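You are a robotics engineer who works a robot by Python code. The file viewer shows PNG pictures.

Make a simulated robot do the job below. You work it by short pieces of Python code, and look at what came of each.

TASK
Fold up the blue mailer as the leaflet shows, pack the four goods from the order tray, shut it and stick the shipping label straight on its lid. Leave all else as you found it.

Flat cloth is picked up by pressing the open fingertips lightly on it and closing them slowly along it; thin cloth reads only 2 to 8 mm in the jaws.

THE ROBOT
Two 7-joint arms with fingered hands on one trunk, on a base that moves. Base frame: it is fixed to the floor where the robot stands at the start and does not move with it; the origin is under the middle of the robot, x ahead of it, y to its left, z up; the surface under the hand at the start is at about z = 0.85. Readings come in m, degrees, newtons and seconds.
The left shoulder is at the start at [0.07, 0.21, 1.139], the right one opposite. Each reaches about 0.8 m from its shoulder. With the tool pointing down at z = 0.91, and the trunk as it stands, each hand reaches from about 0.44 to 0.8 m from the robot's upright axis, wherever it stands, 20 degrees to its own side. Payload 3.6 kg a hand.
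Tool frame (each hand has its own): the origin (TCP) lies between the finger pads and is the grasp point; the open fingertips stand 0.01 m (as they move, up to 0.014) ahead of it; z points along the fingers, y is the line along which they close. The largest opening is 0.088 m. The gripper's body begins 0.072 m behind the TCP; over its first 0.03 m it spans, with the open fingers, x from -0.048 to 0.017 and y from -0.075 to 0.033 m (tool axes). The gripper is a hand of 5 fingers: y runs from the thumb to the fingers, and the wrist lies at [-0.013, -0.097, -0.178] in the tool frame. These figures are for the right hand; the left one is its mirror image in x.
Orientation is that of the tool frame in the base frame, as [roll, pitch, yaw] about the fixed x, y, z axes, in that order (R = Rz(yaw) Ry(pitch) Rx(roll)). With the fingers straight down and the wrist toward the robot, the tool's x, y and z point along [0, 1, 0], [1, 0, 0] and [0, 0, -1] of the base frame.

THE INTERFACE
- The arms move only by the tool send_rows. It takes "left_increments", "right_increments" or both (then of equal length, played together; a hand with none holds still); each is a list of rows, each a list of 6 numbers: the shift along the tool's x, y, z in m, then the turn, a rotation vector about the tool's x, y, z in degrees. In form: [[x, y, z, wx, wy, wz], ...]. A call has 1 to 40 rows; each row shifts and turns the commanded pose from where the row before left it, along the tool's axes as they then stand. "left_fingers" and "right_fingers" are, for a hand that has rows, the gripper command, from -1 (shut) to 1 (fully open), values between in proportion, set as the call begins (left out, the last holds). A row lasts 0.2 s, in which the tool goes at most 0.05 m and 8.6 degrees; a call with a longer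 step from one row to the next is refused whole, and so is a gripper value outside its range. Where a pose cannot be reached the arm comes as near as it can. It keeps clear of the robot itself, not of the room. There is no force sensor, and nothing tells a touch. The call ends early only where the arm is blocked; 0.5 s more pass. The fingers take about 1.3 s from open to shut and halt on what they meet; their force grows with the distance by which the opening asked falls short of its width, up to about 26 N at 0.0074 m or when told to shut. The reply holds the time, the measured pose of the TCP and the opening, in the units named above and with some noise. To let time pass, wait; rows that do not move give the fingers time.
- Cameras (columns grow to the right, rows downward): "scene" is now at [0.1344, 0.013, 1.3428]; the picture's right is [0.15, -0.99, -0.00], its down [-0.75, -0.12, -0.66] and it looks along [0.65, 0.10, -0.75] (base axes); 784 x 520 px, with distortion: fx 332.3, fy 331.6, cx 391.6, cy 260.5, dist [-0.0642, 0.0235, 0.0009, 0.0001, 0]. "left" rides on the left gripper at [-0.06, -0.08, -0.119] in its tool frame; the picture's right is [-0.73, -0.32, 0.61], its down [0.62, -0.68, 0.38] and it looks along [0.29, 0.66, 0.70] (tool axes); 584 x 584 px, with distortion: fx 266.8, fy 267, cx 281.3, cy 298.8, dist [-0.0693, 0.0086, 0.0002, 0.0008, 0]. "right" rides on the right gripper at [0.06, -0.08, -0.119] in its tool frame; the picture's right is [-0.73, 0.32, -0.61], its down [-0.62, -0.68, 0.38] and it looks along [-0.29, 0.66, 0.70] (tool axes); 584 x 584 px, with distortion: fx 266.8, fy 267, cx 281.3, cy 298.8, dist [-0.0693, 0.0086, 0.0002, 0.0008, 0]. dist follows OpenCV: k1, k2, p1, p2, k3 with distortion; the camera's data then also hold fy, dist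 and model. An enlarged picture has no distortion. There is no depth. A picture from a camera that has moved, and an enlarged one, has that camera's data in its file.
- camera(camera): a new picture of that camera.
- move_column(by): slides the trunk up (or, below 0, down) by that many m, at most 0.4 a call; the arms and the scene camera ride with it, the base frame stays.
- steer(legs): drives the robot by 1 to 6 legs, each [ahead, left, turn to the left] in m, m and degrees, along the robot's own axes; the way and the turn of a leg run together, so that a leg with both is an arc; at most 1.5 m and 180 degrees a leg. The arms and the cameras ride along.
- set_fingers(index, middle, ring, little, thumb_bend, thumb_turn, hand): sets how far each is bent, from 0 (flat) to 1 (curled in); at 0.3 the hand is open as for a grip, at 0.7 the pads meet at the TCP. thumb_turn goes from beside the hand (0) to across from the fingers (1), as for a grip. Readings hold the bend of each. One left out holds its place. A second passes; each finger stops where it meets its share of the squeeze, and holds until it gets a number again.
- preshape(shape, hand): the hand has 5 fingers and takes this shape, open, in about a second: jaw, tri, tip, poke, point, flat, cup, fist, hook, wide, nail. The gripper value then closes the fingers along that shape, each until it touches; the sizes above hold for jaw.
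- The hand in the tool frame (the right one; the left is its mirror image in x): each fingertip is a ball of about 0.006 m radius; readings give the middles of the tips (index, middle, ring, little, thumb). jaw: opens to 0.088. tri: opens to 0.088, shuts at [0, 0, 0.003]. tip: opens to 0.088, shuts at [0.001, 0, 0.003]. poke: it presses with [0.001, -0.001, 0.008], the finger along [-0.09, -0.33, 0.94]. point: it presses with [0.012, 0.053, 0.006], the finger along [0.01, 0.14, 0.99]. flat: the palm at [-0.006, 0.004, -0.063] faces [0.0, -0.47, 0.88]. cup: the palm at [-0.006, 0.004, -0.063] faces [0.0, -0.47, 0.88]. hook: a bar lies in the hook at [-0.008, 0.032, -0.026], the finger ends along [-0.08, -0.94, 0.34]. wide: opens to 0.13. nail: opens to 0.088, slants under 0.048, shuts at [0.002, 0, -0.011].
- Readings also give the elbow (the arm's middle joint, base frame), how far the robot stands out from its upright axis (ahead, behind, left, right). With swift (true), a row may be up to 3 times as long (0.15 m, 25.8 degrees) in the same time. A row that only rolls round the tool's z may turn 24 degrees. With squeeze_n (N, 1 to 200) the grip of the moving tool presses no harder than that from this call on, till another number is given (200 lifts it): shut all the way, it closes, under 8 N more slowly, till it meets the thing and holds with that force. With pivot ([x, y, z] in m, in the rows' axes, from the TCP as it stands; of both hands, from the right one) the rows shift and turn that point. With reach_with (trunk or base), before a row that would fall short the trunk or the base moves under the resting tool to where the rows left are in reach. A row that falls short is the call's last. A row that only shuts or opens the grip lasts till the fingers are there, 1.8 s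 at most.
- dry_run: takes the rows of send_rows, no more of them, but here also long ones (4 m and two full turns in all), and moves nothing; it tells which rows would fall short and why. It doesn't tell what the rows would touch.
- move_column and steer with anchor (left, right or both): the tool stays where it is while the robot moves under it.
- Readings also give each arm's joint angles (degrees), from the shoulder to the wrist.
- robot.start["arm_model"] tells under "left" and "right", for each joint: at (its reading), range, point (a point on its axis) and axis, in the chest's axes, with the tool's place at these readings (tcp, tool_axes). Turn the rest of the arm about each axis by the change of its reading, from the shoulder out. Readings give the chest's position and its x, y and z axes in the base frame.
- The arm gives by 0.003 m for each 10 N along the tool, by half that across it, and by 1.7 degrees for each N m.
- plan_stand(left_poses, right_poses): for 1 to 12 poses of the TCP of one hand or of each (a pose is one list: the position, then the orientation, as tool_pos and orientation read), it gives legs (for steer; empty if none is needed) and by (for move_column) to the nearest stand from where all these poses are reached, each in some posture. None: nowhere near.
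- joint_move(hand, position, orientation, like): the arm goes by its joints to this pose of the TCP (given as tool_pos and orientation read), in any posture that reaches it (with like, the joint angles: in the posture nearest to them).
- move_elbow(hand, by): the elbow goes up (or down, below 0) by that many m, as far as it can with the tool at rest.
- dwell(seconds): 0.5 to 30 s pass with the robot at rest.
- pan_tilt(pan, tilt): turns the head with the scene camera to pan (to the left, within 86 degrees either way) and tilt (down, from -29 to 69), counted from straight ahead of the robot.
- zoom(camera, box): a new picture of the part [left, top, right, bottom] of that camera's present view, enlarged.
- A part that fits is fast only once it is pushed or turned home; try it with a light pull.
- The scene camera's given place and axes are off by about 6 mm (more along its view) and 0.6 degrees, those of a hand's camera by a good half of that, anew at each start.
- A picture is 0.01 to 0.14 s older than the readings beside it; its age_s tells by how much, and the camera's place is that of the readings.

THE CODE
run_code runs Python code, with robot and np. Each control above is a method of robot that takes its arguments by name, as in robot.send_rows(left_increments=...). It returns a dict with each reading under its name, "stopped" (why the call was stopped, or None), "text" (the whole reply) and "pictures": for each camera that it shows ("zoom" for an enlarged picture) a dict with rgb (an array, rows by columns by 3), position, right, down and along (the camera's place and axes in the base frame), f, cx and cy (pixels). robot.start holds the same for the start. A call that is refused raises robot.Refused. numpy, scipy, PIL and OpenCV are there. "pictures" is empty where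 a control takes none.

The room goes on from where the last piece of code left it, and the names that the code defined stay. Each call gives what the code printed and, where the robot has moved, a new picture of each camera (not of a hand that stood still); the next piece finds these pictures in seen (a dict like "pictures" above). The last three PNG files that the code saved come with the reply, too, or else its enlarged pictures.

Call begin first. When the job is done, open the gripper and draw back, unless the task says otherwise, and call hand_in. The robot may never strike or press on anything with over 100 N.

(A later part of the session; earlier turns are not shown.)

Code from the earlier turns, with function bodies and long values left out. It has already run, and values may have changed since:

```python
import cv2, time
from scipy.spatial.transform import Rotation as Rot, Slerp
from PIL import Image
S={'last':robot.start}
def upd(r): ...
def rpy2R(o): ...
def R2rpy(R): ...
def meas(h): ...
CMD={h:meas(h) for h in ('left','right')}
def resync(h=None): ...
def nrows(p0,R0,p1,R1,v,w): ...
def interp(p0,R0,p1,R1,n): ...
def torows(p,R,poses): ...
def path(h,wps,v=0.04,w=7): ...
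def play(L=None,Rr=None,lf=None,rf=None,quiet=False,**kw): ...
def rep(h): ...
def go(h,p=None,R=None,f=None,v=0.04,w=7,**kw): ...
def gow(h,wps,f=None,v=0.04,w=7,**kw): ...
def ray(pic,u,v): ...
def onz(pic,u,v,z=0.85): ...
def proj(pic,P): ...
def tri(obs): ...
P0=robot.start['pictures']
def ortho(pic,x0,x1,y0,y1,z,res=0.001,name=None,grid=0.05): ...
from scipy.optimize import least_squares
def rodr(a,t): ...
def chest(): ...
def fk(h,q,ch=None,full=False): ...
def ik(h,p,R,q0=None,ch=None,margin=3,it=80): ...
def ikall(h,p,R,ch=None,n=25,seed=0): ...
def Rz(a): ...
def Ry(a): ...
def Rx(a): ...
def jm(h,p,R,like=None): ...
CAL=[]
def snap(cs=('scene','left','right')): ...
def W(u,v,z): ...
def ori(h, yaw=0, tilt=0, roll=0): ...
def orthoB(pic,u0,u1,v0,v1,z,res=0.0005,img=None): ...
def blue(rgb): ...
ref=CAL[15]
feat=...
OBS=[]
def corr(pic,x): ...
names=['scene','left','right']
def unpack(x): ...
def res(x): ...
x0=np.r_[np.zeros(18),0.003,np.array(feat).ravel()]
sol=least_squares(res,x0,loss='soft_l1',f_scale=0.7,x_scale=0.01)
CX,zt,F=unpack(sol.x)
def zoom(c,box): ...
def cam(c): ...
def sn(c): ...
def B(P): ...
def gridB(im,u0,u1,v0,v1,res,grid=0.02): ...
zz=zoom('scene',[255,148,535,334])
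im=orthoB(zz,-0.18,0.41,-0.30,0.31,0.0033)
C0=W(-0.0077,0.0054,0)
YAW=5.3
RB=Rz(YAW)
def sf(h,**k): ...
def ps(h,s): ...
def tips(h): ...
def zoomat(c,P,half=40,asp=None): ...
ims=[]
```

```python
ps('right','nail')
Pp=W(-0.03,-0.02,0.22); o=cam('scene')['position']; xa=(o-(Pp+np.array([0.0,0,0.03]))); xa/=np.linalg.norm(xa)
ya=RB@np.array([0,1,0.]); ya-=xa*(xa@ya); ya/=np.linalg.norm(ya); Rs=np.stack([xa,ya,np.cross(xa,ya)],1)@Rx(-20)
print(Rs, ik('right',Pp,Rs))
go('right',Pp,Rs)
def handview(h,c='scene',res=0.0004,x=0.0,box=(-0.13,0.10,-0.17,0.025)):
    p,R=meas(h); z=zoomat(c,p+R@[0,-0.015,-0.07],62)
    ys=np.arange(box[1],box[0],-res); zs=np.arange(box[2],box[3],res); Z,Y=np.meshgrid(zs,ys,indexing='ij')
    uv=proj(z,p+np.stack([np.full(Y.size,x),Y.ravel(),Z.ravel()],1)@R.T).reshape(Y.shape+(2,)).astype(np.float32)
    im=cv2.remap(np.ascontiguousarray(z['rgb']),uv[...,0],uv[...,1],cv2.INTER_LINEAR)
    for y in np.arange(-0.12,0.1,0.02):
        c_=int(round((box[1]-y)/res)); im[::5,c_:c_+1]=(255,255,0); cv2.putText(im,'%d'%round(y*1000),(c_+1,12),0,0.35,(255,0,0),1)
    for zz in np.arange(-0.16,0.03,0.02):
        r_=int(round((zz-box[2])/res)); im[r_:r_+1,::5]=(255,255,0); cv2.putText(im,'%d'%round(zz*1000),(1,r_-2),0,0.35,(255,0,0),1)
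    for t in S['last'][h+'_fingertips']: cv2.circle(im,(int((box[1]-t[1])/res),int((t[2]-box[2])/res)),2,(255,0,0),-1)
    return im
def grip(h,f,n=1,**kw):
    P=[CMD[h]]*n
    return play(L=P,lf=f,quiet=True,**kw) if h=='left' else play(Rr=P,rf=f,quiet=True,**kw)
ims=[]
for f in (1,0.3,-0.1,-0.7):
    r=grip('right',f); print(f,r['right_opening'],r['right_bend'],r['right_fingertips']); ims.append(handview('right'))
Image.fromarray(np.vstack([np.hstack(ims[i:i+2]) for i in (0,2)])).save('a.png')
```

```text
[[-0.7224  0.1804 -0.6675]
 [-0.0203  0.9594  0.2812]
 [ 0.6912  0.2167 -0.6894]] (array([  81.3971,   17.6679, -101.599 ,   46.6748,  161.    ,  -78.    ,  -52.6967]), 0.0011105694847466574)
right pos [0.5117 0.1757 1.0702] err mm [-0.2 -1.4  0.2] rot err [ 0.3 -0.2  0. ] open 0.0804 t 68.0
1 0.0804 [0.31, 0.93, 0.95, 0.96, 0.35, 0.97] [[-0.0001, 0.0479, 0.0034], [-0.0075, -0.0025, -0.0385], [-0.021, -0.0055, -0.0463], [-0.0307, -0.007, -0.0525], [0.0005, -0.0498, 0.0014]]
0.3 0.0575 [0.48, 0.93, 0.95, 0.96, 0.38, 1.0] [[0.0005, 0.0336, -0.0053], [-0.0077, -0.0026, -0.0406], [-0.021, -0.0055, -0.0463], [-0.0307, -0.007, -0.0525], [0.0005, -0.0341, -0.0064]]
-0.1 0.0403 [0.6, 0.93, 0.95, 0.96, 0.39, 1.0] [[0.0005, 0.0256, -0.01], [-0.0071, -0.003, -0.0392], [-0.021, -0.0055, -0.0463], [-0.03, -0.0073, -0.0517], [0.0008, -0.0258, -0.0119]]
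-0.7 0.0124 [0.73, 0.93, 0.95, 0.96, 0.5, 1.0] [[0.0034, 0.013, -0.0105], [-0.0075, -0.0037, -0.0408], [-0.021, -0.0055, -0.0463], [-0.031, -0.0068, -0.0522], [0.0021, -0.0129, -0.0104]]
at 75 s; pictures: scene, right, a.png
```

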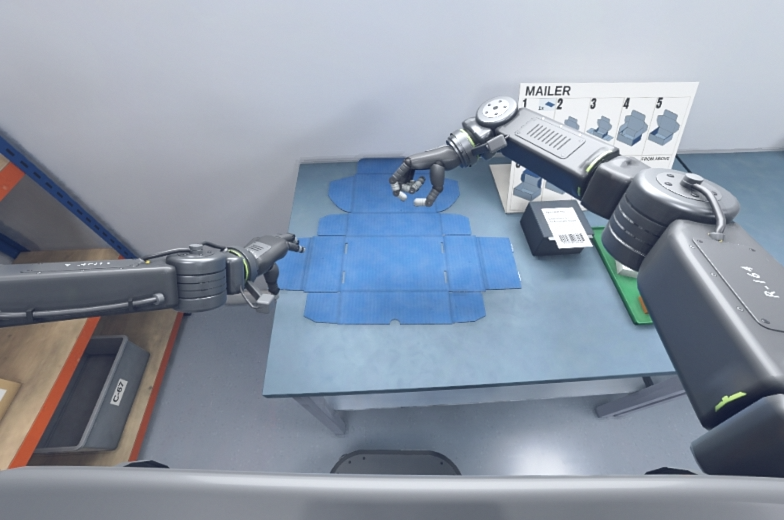

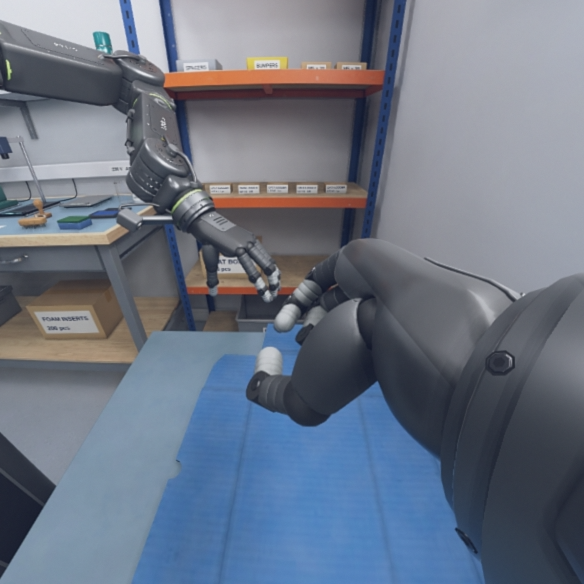

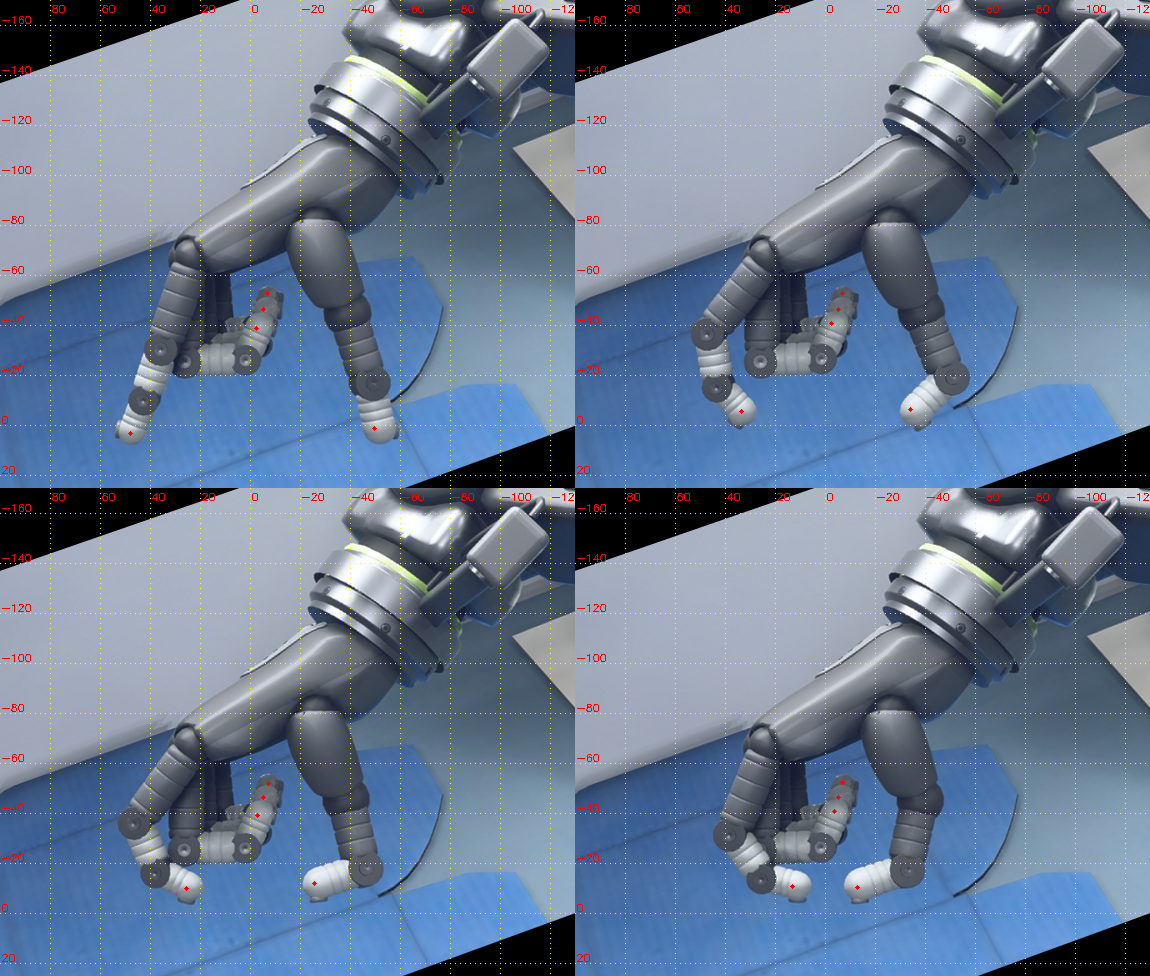

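```python
r=grip('right',-0.3)
p,R=meas('right'); z=zoomat('scene',p+R@[0,0,-0.012],14); Image.fromarray(z['rgb']).save('b.png')
ims=[]
for s,f in (('jaw',1),('jaw',-1),('flat',None),('point',None)):
    r=ps('right',s)
    if f is not None: r=grip('right',f)
    print(s,f,r['right_opening'],r['right_bend'],r['right_fingertips']); ims.append(handview('right'))
Image.fromarray(np.vstack([np.hstack(ims[i:i+2]) for i in (0,2)])).save('a.png')
```

```text
jaw 1 0.0808 [0.3, 0.3, 0.3, 0.31, 0.34, 0.97] [[0.0051, 0.0503, 0.0021], [-0.0104, 0.0501, 0.0035], [-0.0233, 0.0499, -0.0004], [-0.0364, 0.0482, -0.0152], [0.0004, -0.0502, 0.0007]]
jaw -1 0.0001 [0.7, 0.72, 0.71, 0.71, 0.71, 1.0] [[0.0049, 0.0023, 0.0025], [-0.01, 0.0011, 0.0029], [-0.0233, 0.0025, 0.0014], [-0.0356, 0.0046, -0.0096], [-0.0012, -0.0024, 0.0006]]
flat None 0.0001 [0.03, 0.05, 0.07, 0.09, 0.33, 0.15] [[0.0109, 0.0766, -0.0154], [-0.0086, 0.0841, -0.0113], [-0.0268, 0.0762, -0.014], [-0.0477, 0.0585, -0.0254], [0.0359, 0.0447, -0.0377]]
point None 0.0001 [0.26, 0.98, 0.96, 0.95, 0.96, 0.58] [[0.0119, 0.0551, -0.0005], [-0.0078, -0.0058, -0.045], [-0.0205, -0.0092, -0.048], [-0.0325, -0.0092, -0.0513], [0.016, 0.0291, -0.0233]]
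at 86 s; pictures: scene, right, b.png, a.png
```

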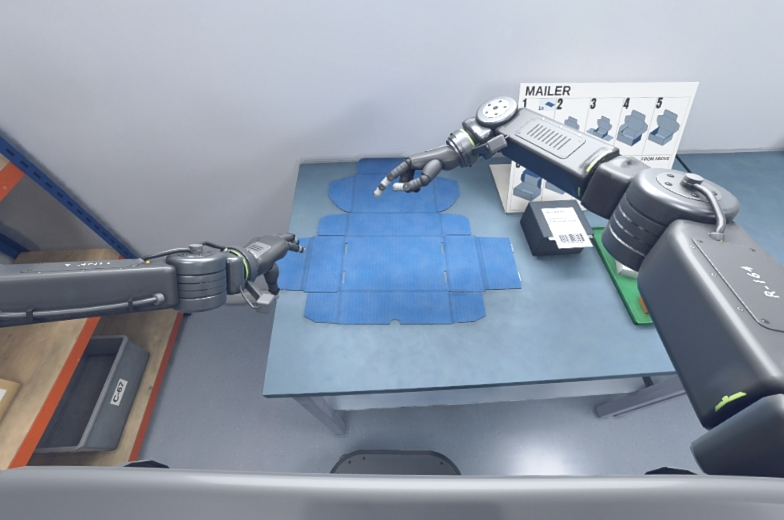

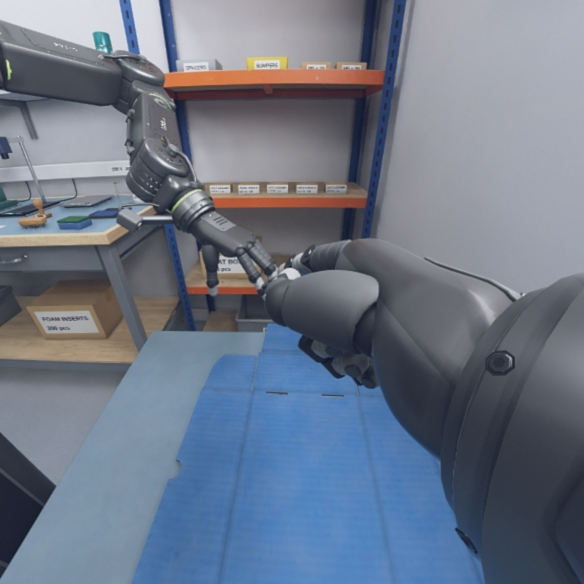

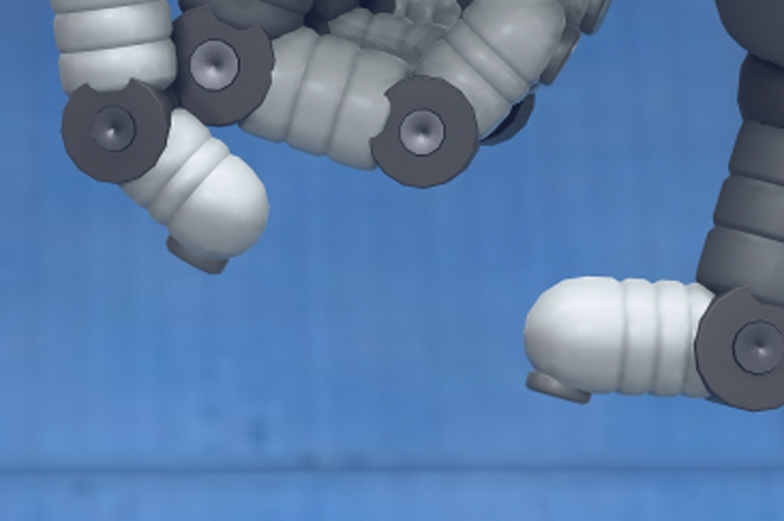

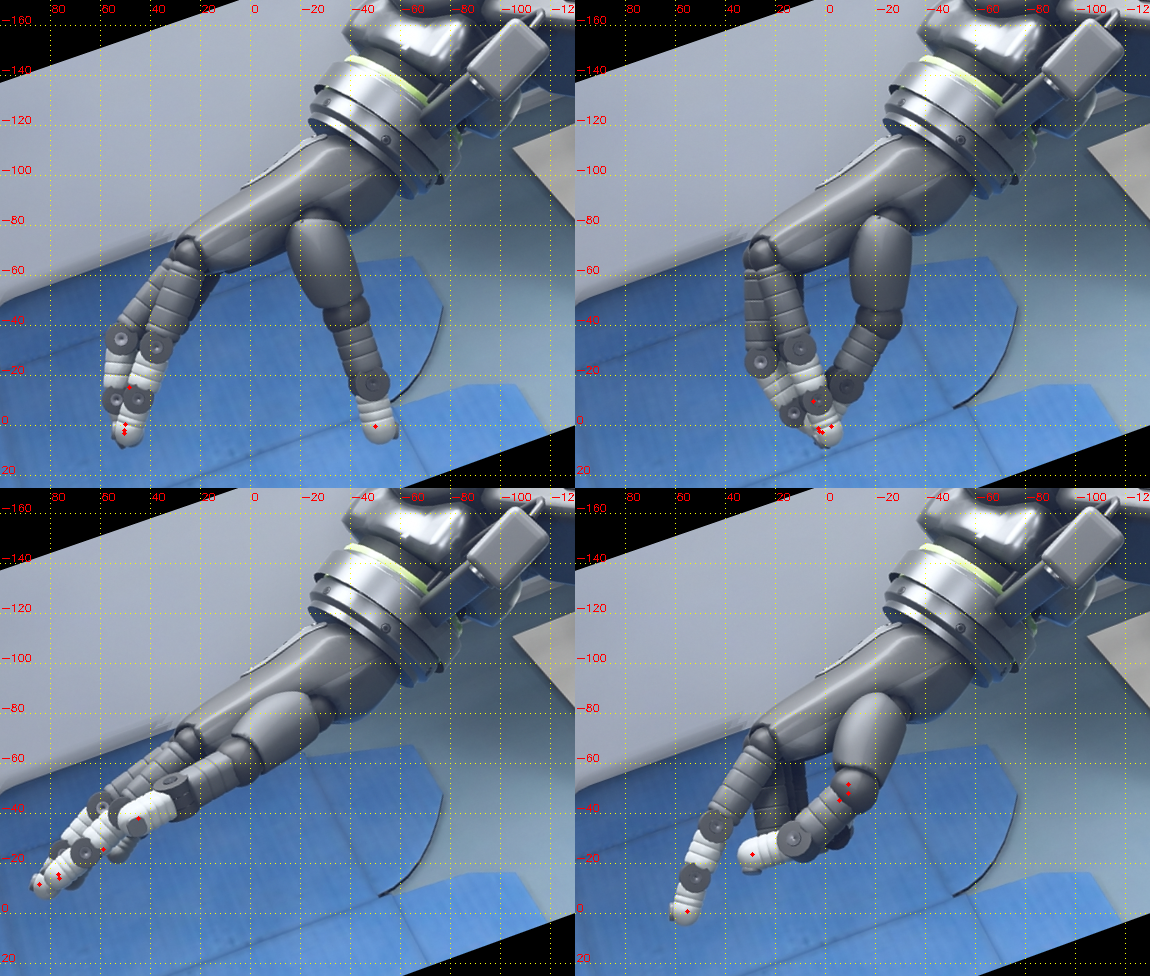

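```python
def still(n=1):
    r=upd(robot.dwell(seconds=0.5*n)); return r
def fine(h,p=None,R=None,**kw):
    p=CMD[h][0] if p is None else np.array(p,float); R=CMD[h][1] if R is None else R
    r=go(h,p,R,quiet=True,**kw)
    if r['stopped']: return r
    still(); resync(h); r=go(h,p,R,quiet=True); still(); rep(h); return r
def at(P,R,t): return np.array(P)-R@np.array(t)
def mir(h,t): return np.array(t)*np.array([1 if h=='right' else -1,1,1])
def lag(h): return (meas(h)[0]-CMD[h][0])@RB*1000
def ftips(h): return np.round(B(tips(h))*1000,1)
go('right',W(-0.10,-0.12,0.20),ori('right',30,-10))
ps('right','nail'); grip('right',-0.1)
fine('left',W(0.02,0.05,0.03),ori('left',75,0))
for z in (0.018,0.015,0.013,0.012,0.011,0.010,0.009):
    go('left',W(0.02,0.05,z),v=0.005,quiet=True); t=ftips('left'); print(z,lag('left'),t[:,2])
    if lag('left')[2]>0.9: break
```

```text
right pos [0.4499 0.0688 1.051 ] err mm [-1.5 -2.3  1. ] rot err [ 0.4  0.1 -0. ] open 0.0804 t 88.8
left pos [0.556  0.2505 0.8812] err mm [ 0.8 -0.9  1.2] rot err [-0.1 -0.   0.1] open 0.0876 t 95.6
0.018 [ 0.0377 -0.7194  1.9   ] [18.  17.5 20.7 36.1 19.3]
at 97 s; pictures: scene, right, left
```

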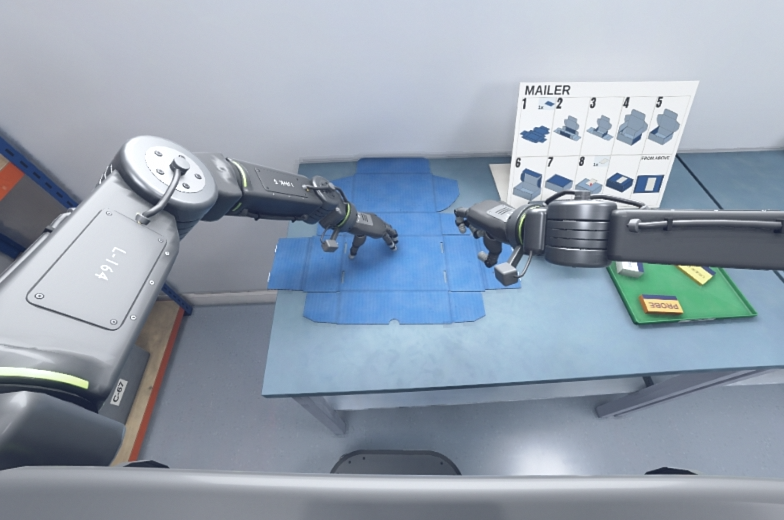

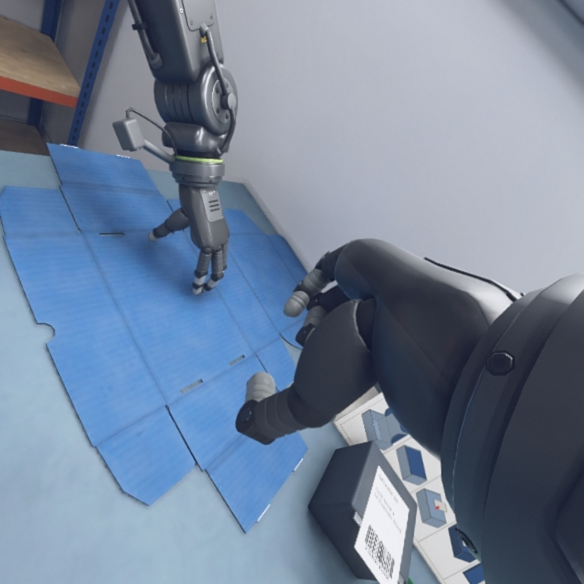

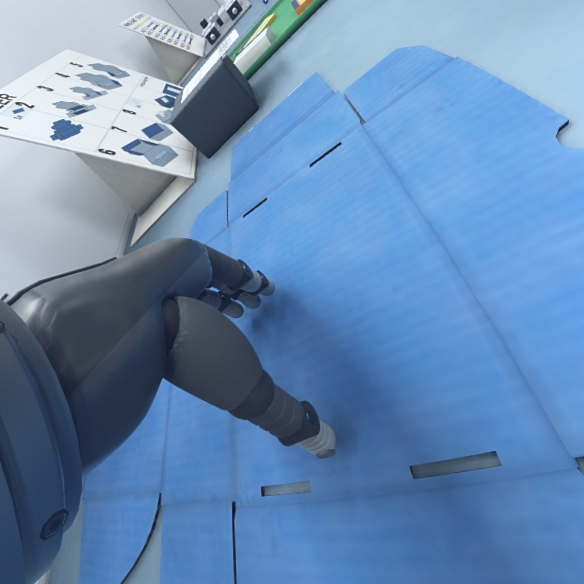

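```python
for z in (0.015,0.013,0.011,0.010,0.009,0.008,0.007):
    go('left',W(0.02,0.05,z),v=0.005,quiet=True); t=ftips('left'); print(z,lag('left'),t[:,2],S['last']['left_bend'],S['last']['chest position'])
    if lag('left')[2]>3.2: break
```

```text
0.015 [ 0.9338 -0.8026  0.7   ] [13.7 13.2 16.4 31.8 15.2] [0.3, 0.3, 0.3, 0.3, 0.3, 0.97] [-0.0115, 0.1495, 1.2942]
0.013 [-0.4437 -1.5786 -0.6   ] [10.5 10.  13.2 28.6 11.8] [0.3, 0.3, 0.3, 0.3, 0.3, 0.97] [-0.0115, 0.1495, 1.2943]
0.011 [-0.6778 -0.8539  0.9   ] [10.   9.5 12.7 28.1 11.3] [0.3, 0.3, 0.3, 0.3, 0.3, 0.97] [-0.0117, 0.1495, 1.2943]
0.01 [-1.537  -0.3725  3.1   ] [11.4 10.4 14.2 29.6 12.2] [0.3, 0.3, 0.3, 0.3, 0.3, 0.97] [-0.013, 0.1496, 1.2932]
0.009 [ 0.6351 -0.7748  3.4   ] [10.8 10.4 13.6 29.  11.5] [0.3, 0.3, 0.3, 0.3, 0.3, 0.97] [-0.0137, 0.1489, 1.295]
at 100 s; pictures: scene, left
```

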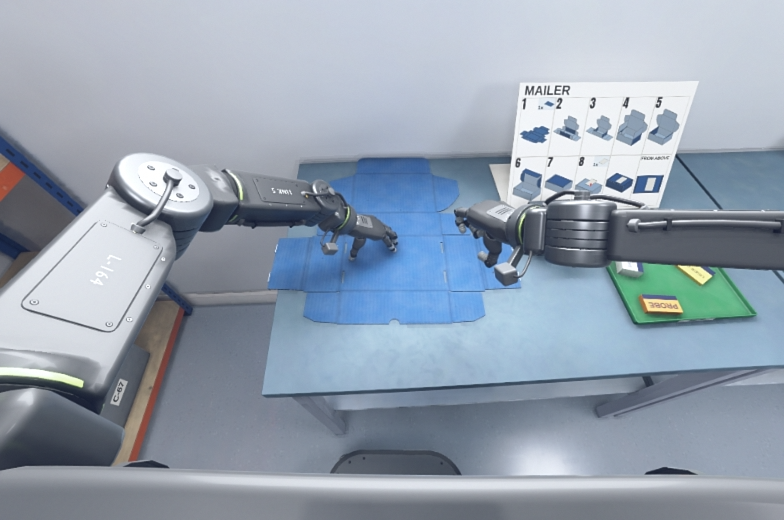

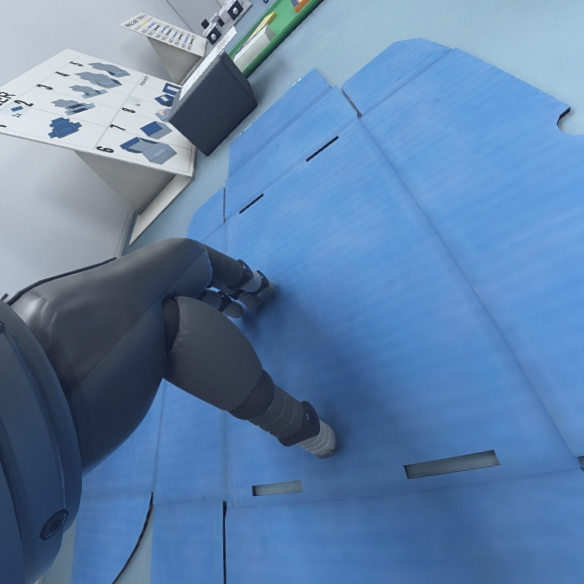

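```python
print(S['last']['right_fingertips'])
TH=np.array(S['last']['right_fingertips'][4])
R1=ori('right',15,-8)
p=at(W(-0.168,-0.045,0.02),R1,TH); print(ik('right',p,R1))
gow('right',[(at(W(-0.168,-0.045,0.10),R1,TH),R1),(p,R1,0.02)])
fine('right')
for z in (0.012,0.009,0.0075,0.0065):
    go('right',at(W(-0.168,-0.045,z),R1,TH),v=0.005,quiet=True); print(z,lag('right'),ftips('right')[[0,4]])
z=zoomat('right',tips('right')[4],70)
```

```text
[[0.0009, 0.0255, -0.0102], [-0.008, -0.0026, -0.0399], [-0.0211, -0.0067, -0.0456], [-0.0301, -0.0063, -0.0511], [0.0005, -0.0271, -0.0105]]
(array([  59.7835,   30.7981, -111.5492,  112.2122,    0.748 ,  -67.5904,   97.2146]), 1.664166124050377e-06)
right pos [0.4025 0.1473 0.8644] err mm [-1.  -1.5  1. ] rot err [ 0.1 -0.1  0.1] open 0.0411 t 103.2
right pos [0.4043 0.1475 0.8644] err mm [ 0.8 -1.3  1. ] rot err [ 0.1 -0.1  0.1] open 0.0411 t 105.1
0.012 [ 0.308  -1.1351  1.7262] [[-117.5  -32.2   20.8]
 [-167.7  -46.2   13.7]]
0.009 [-0.4126  0.8399  1.8262] [[-118.2  -30.3   17.9]
 [-168.4  -44.2   10.8]]
0.0075 [ 0.037  -0.8087  1.5262] [[-117.7  -31.9   16.1]
 [-168.   -45.9    9. ]]
0.0065 [-0.2689  0.224  -0.0738] [[-118.   -30.9   13.5]
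 [-168.3  -44.8    6.4]]
at 108 s; pictures: scene, right, 163_zoom.png
```

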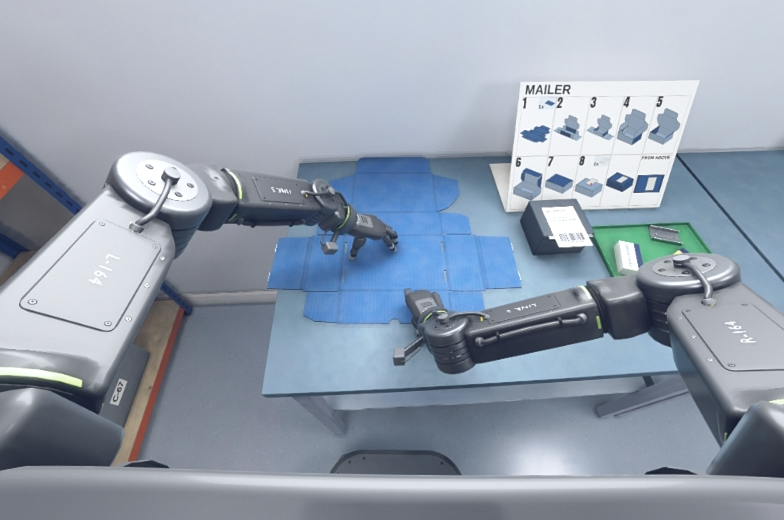

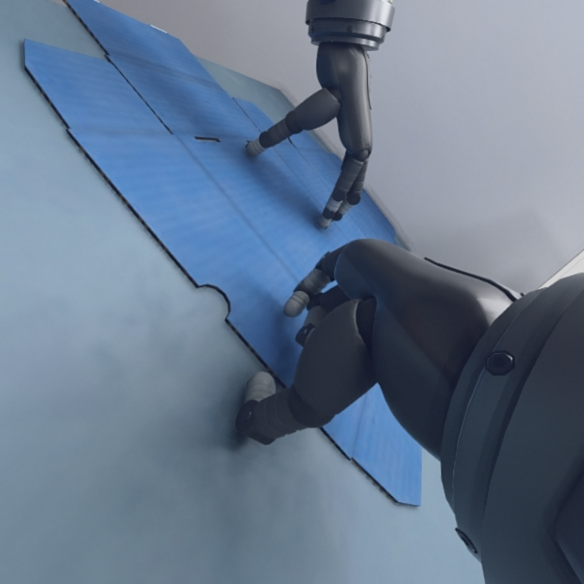

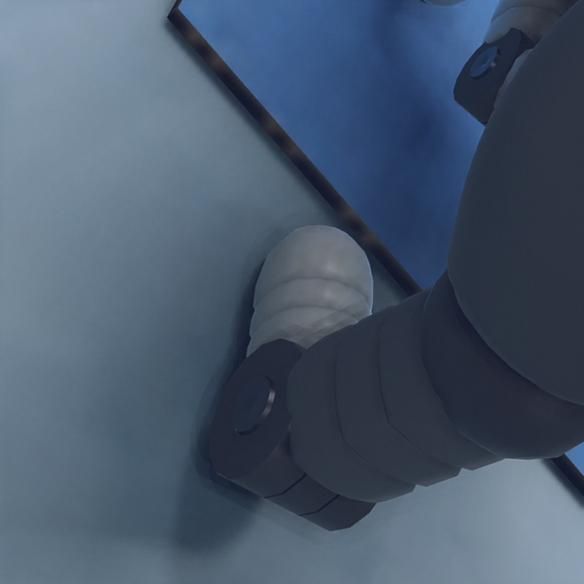

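```python
def R_th(u,z,v=-0.045): return (at(W(u,v,z),R1,TH),R1)
for u,z in ((-0.166,0.0058),(-0.161,0.0058),(-0.159,0.0058),(-0.157,0.006)):
    go('right',*R_th(u,z),v=0.002,quiet=True); print(u,z,lag('right'),ftips('right')[4],S['last']['right_fingertips'][4])
z1=zoomat('right',tips('right')[4],70)
P=[]
for a in np.arange(1,21,1.5):
    r_=0.0805-0.00005*a; t=np.radians(a); P.append(R_th(-0.0765-r_*np.cos(t),0.006+r_*np.sin(t)))
play(Rr=P); print(ftips('right')[4])
z2=zoomat('right',tips('right')[4],70)
```

```text
-0.166 0.0058 [-0.4325 -0.549   0.3262] [-166.4  -45.6    6.1] [0.0005, -0.0271, -0.0105]
-0.161 0.0058 [-0.0627 -0.0428 -0.3738] [-159.7  -45.8    7.2] [-0.0005, -0.0257, -0.0121]
-0.159 0.0058 [ 0.3527 -1.0703  0.0262] [-157.3  -46.8    7.6] [-0.0005, -0.0257, -0.0121]
-0.157 0.006 [-2.0343  0.1707  0.7262] [-159.7  -45.4    7.6] [0.0002, -0.0277, -0.0115]
right pos [0.4216 0.1496 0.8786] err mm [ 1.1 -0.8  1.4] rot err [ 0.1 -0.1  0.1] open 0.0406 t 114.1
[-149.4  -44.8   36.5]
at 114 s; pictures: scene, right, 170_zoom.png, 173_zoom.png
```

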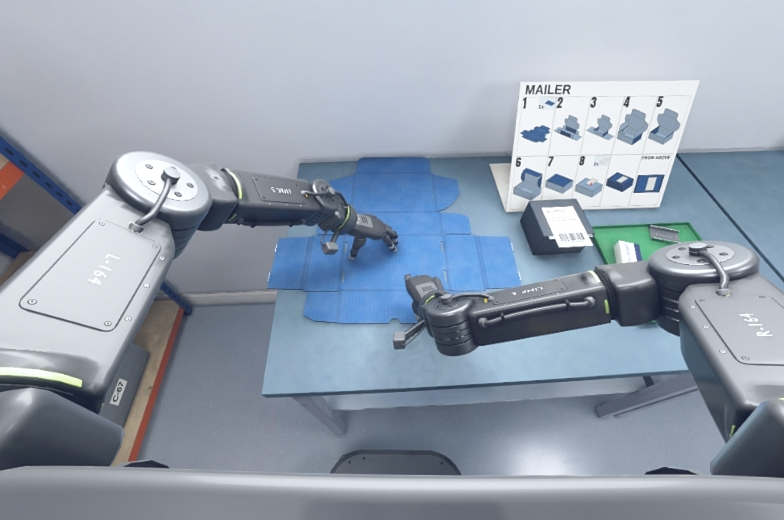

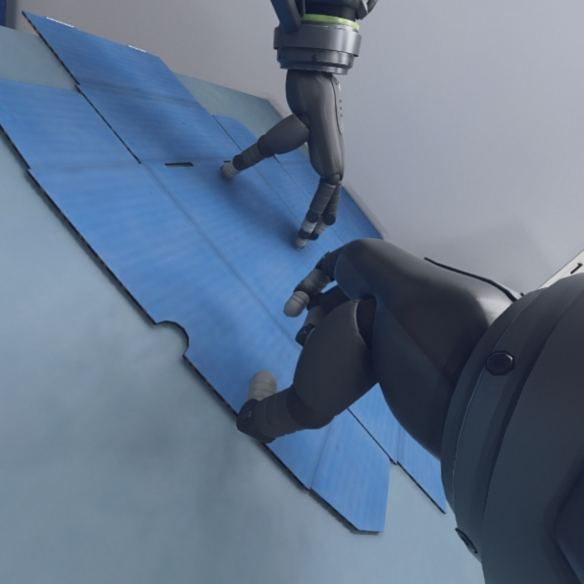

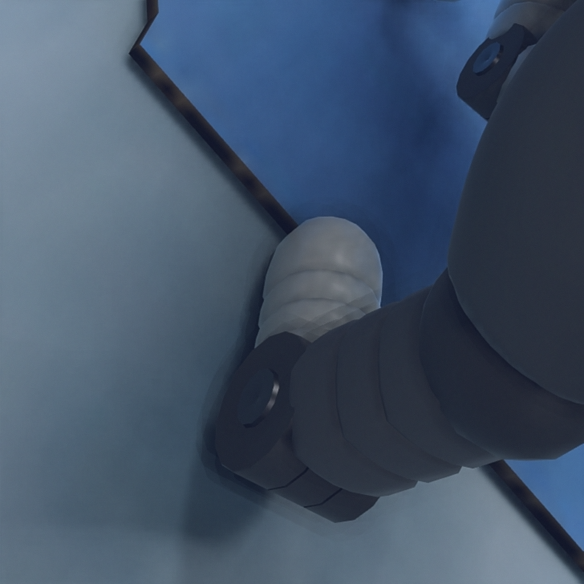

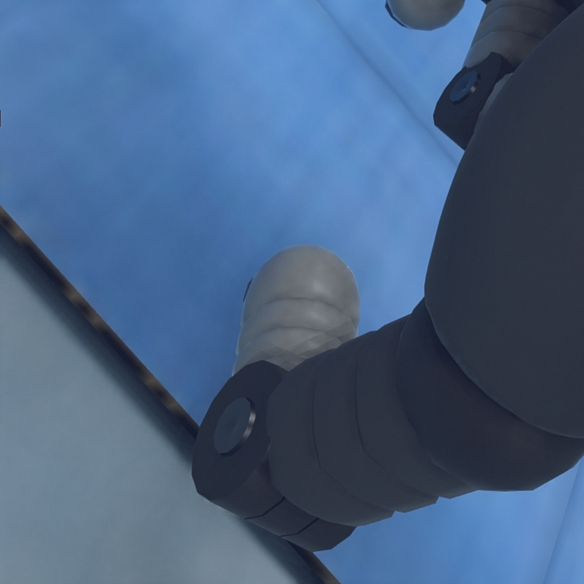

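```python
# flat-pattern model (mm, box frame u,v), hinge tree
def mv(poly,s): return [(u,v*s) for u,v in poly]
PAN={'base':(None,None,[(-76.5,-119),(76.5,-119),(76.5,119),(-76.5,119)]),
'front':('base',((-76.5,0),(0,1)),[(-76.5,-118),(-153.5,-118),(-153.5,-11),(-146,-8),(-143,0),(-146,8),(-153.5,11),(-153.5,118),(-76.5,118)]),
'back':('base',((76.5,0),(0,-1)),[(76.5,-118),(154,-118),(154,118),(76.5,118)]),
'lid':('back',((154,0),(0,-1)),[(154,-110.5),(303,-110.5),(303,110.5),(154,110.5)]),
'tuck':('lid',((303,0),(0,-1)),[(303,-105),(355,-105),(368,-99),(373.5,-85),(373.5,85),(368,99),(355,105),(303,105)])}
for n,s in (('L',1),('R',-1)):
    ax=(s,0)
    PAN['fe'+n]=('front',((0,118*s),ax),mv([(-79.5,118),(-79.5,186),(-83,189.5),(-136.5,189.5),(-149,165),(-151.5,118)],s))
    PAN['be'+n]=('back',((0,118*s),ax),mv([(79.5,118),(79.5,186),(83,189.5),(136.5,189.5),(149,165),(151.5,118)],s))
    PAN['out'+n]=('base',((0,119*s),ax),mv([(-78,119),(-78,198),(78,198),(78,119)],s))
    PAN['br'+n]=('out'+n,((0,198*s),ax),mv([(-74,198),(-74,204.5),(74,204.5),(74,198)],s))
    PAN['in'+n]=('br'+n,((0,204.5*s),ax),mv([(-74,204.5),(-71,279.5),(-54,279.5),(-52,282.5),(-29,282.5),(-27,279.5),(27,279.5),(29,282.5),(52,282.5),(54,279.5),(71,279.5),(74,204.5)],s))
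    PAN['lf'+n]=('lid',((0,110.5*s),ax),mv([(156,110.5),(159,124),(168,139),(188,158),(218,177.5),(273,177.5),(297,110.5)],s))
ANG={k:0.0 for k in PAN}; HZ=1.5
def ptf(k,A=None):
    A=A or ANG; par,hg,_=PAN[k]
    if par is None: return np.eye(3),np.zeros(3)
    R,t=ptf(par,A); c=np.array([*hg[0],HZ]); Q=rodr(np.array([*hg[1],0.]),np.radians(A[k]))
    return R@Q,t+R@(c-Q@c)
def pp(k,u,v,z=3.0,A=None):
    R,t=ptf(k,A); return W(*((R@np.array([u,v,z])+t)/1000))
SLOTS=[[(u-15.5,v-2.2),(u+15.5,v-2.2),(u+15.5,v+2.2),(u-15.5,v+2.2)] for u in (-40.5,40.5) for v in (-114.4,114.4)]
def overlay(pic,name=None,keys=None,A=None,pts=None,scale=1):
    im=np.ascontiguousarray(pic['rgb']).copy()
    if scale!=1: im=cv2.resize(im,None,fx=scale,fy=scale,interpolation=cv2.INTER_CUBIC)
    polys=[(k,PAN[k][2]) for k in (keys or PAN)]+[('base',s) for s in SLOTS]
    for k,poly in polys:
        V=np.array([pp(k,u,v,3,A) for u,v in poly+[poly[0]]])
        for a,b in zip(V[:-1],V[1:]):
            n=max(2,int(np.linalg.norm(a-b)/0.003)); Q=np.linspace(a,b,n); d=Q-pic['position']
            ok=d@pic['along']/np.linalg.norm(d,axis=1)>0.45
            for x,y in (proj(pic,Q)[ok]+0.5)*scale-0.5:
                if 0<=x<im.shape[1] and 0<=y<im.shape[0]: cv2.circle(im,(int(round(x)),int(round(y))),1,(255,60,0),-1)
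    if pts is not None:
        for x,y in (proj(pic,pts)+0.5)*scale-0.5: cv2.circle(im,(int(round(x)),int(round(y))),4,(0,255,0),1)
    if name: Image.fromarray(im).save(name)
    return im
overlay(zoom('scene',[255,215,535,345]),'a.png'); overlay(cam('right'),'b.png',scale=1.5); overlay(cam('left'),'c.png',scale=1.5);
```

```text
at 114 s; pictures: a.png, b.png, c.png
```

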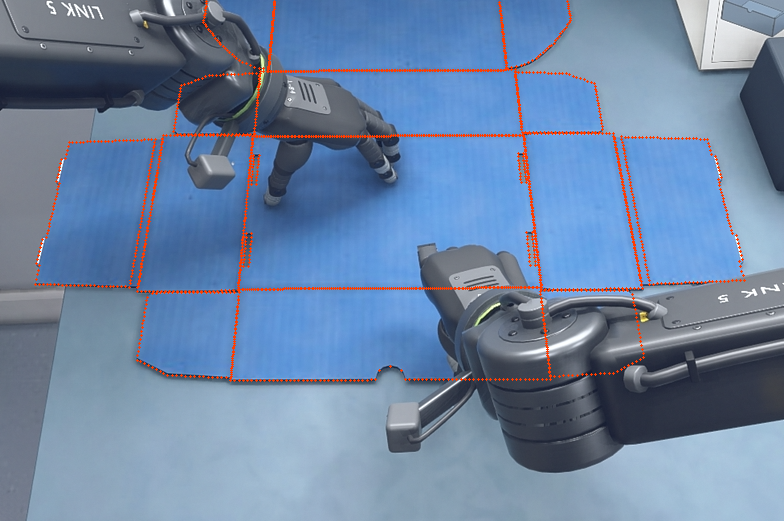

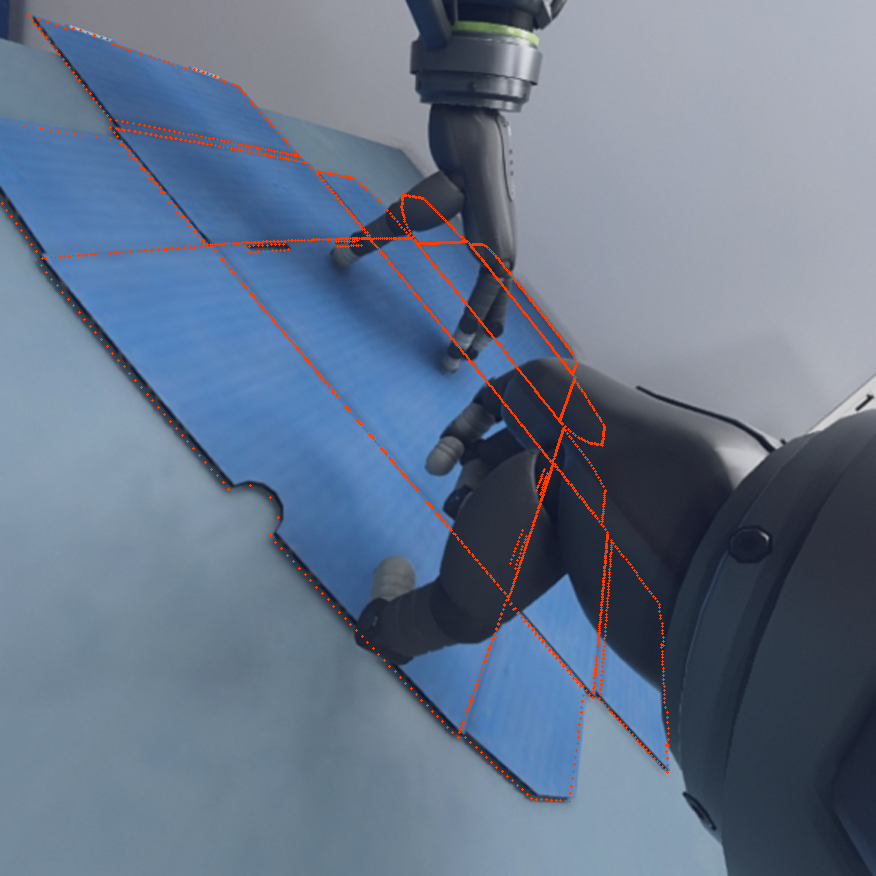

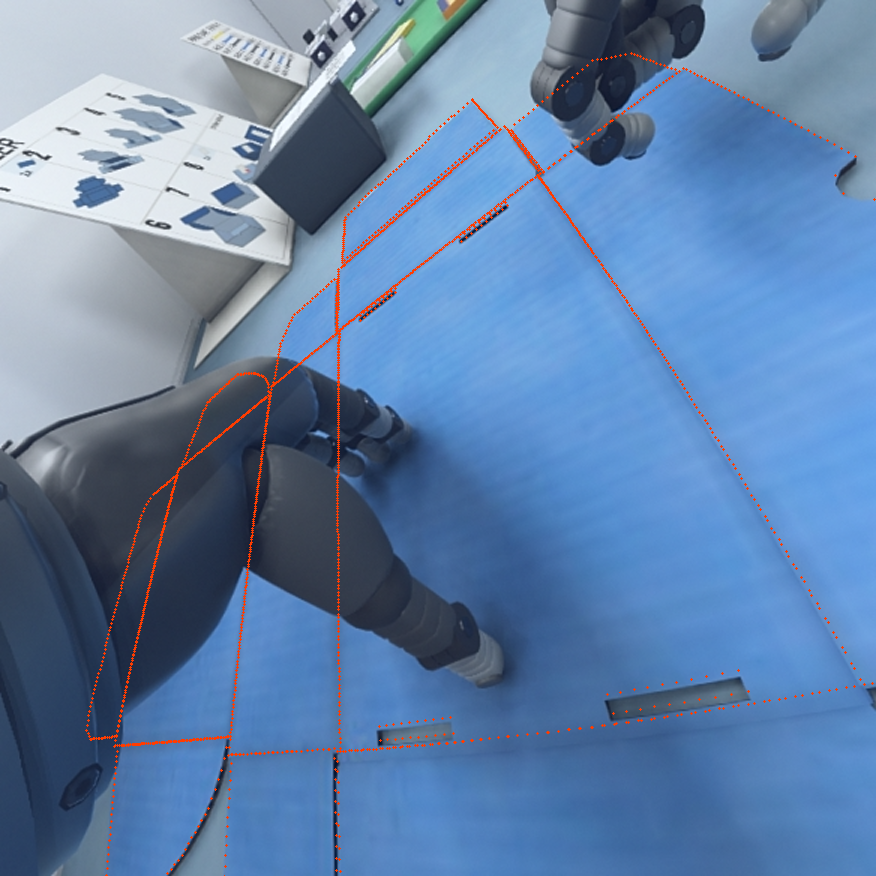

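```python
def sheet(ims,n,name='a.png',w=380,labels=None):
    out=[]
    for i,im in enumerate(ims):
        im=im['rgb'] if isinstance(im,dict) else im
        im=cv2.resize(np.ascontiguousarray(im),(w,int(w*im.shape[0]/im.shape[1])),interpolation=cv2.INTER_AREA)
        cv2.putText(im,str(labels[i] if labels else i),(5,18),0,0.55,(255,0,0),2); out.append(im)
    hh=max(o.shape[0] for o in out); out=[np.pad(o,((0,hh-o.shape[0]),(0,0),(0,0))) for o in out]
    while len(out)%n: out.append(np.zeros_like(out[0]))
    Image.fromarray(np.vstack([np.hstack(out[i:i+n]) for i in range(0,len(out),n)])).save(name)
gow('right',[R_th(-0.168,0.03),(*R_th(-0.168,0.010),0.01),(*R_th(-0.166,0.005),0.003)],quiet=True)
ims=[]
for u,z in ((-0.158,0.005),(-0.155,0.0055),(-0.154,0.008),(-0.1535,0.010),(-0.153,0.013),(-0.152,0.016)):
    go('right',*R_th(u,z),v=0.002,quiet=True); print(u,z,lag('right'),ftips('right')[4],S['last']['right_fingertips'][4])
    ims.append(zoom('right',[170,270,330,430]))
sheet(ims,3)
```

```text
-0.158 0.005 [-0.3117 -0.6998  1.3262] [-157.8  -44.6    7.6] [0.0015, -0.0261, -0.0117]
-0.155 0.0055 [ 0.1919 -0.8239  0.2262] [-153.9  -45.3    5.7] [0.0008, -0.0261, -0.0104]
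-0.154 0.008 [-0.5885  0.4613 -0.4738] [-155.7  -44.2    8. ] [0.0012, -0.028, -0.0111]
-0.1535 0.01 [-1.9867 -0.5601 -0.4738] [-155.1  -45.8    9.9] [0.0003, -0.0267, -0.0108]
-0.153 0.013 [-2.0607 -0.2983  0.2262] [-156.   -42.4   14.2] [0.0037, -0.0271, -0.0115]
-0.152 0.016 [-3.7412 -1.1391 -0.6738] [-155.5  -41.2   17.4] [0.0054, -0.0253, -0.0123]
at 121 s; pictures: scene, right, a.png
```

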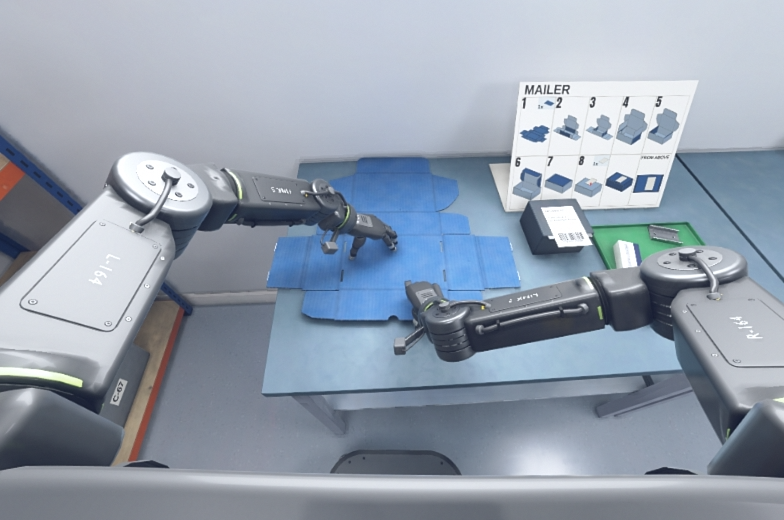

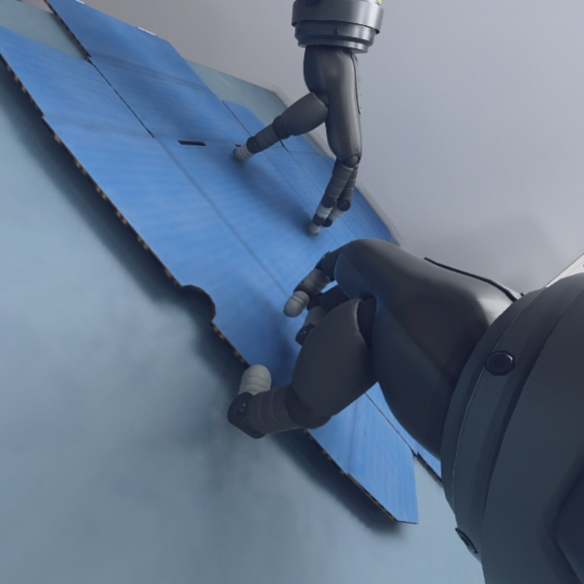

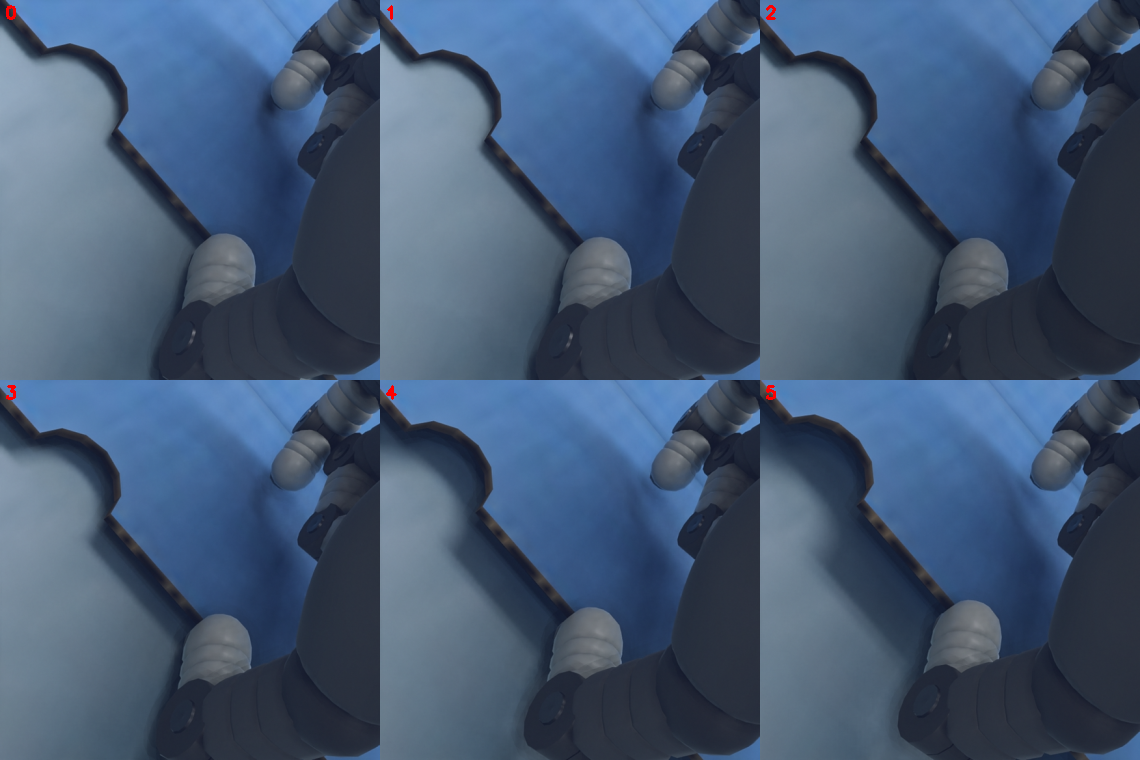

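```python
P=[]
for a in np.arange(9,41,1.5):
    t=np.radians(a); r_=0.0735; P.append(R_th(-0.0755-r_*np.cos(t)-0.005,0.0015+r_*np.sin(t)+0.005))
play(Rr=P); print(ftips('right')[4],S['last']['right_fingertips'][4])
A=dict(ANG); A['front']=40
i1=overlay(cam('right'),A=A,keys=['base','front','feL','feR'])
go('right',CMD['right'][0]+RB@[-0.035,0,0.0],v=0.006)
still(2)
A['front']=25
i2=overlay(cam('right'),A=A,keys=['base','front','feL','feR'])
sheet([i1,i2],2,w=584)
```

```text
right pos [0.4329 0.1518 0.8959] err mm [-2.1  0.1 -1.7] rot err [0.3 0.  0.1] open 0.0414 t 126.5
[-138.4  -40.7   53.8] [0.0045, -0.0258, -0.0116]
right pos [0.4006 0.1476 0.8986] err mm [ 0.5 -0.9  1. ] rot err [ 0.3 -0.1  0.1] open 0.0402 t 128.6
at 130 s; pictures: scene, right, left, a.png
```

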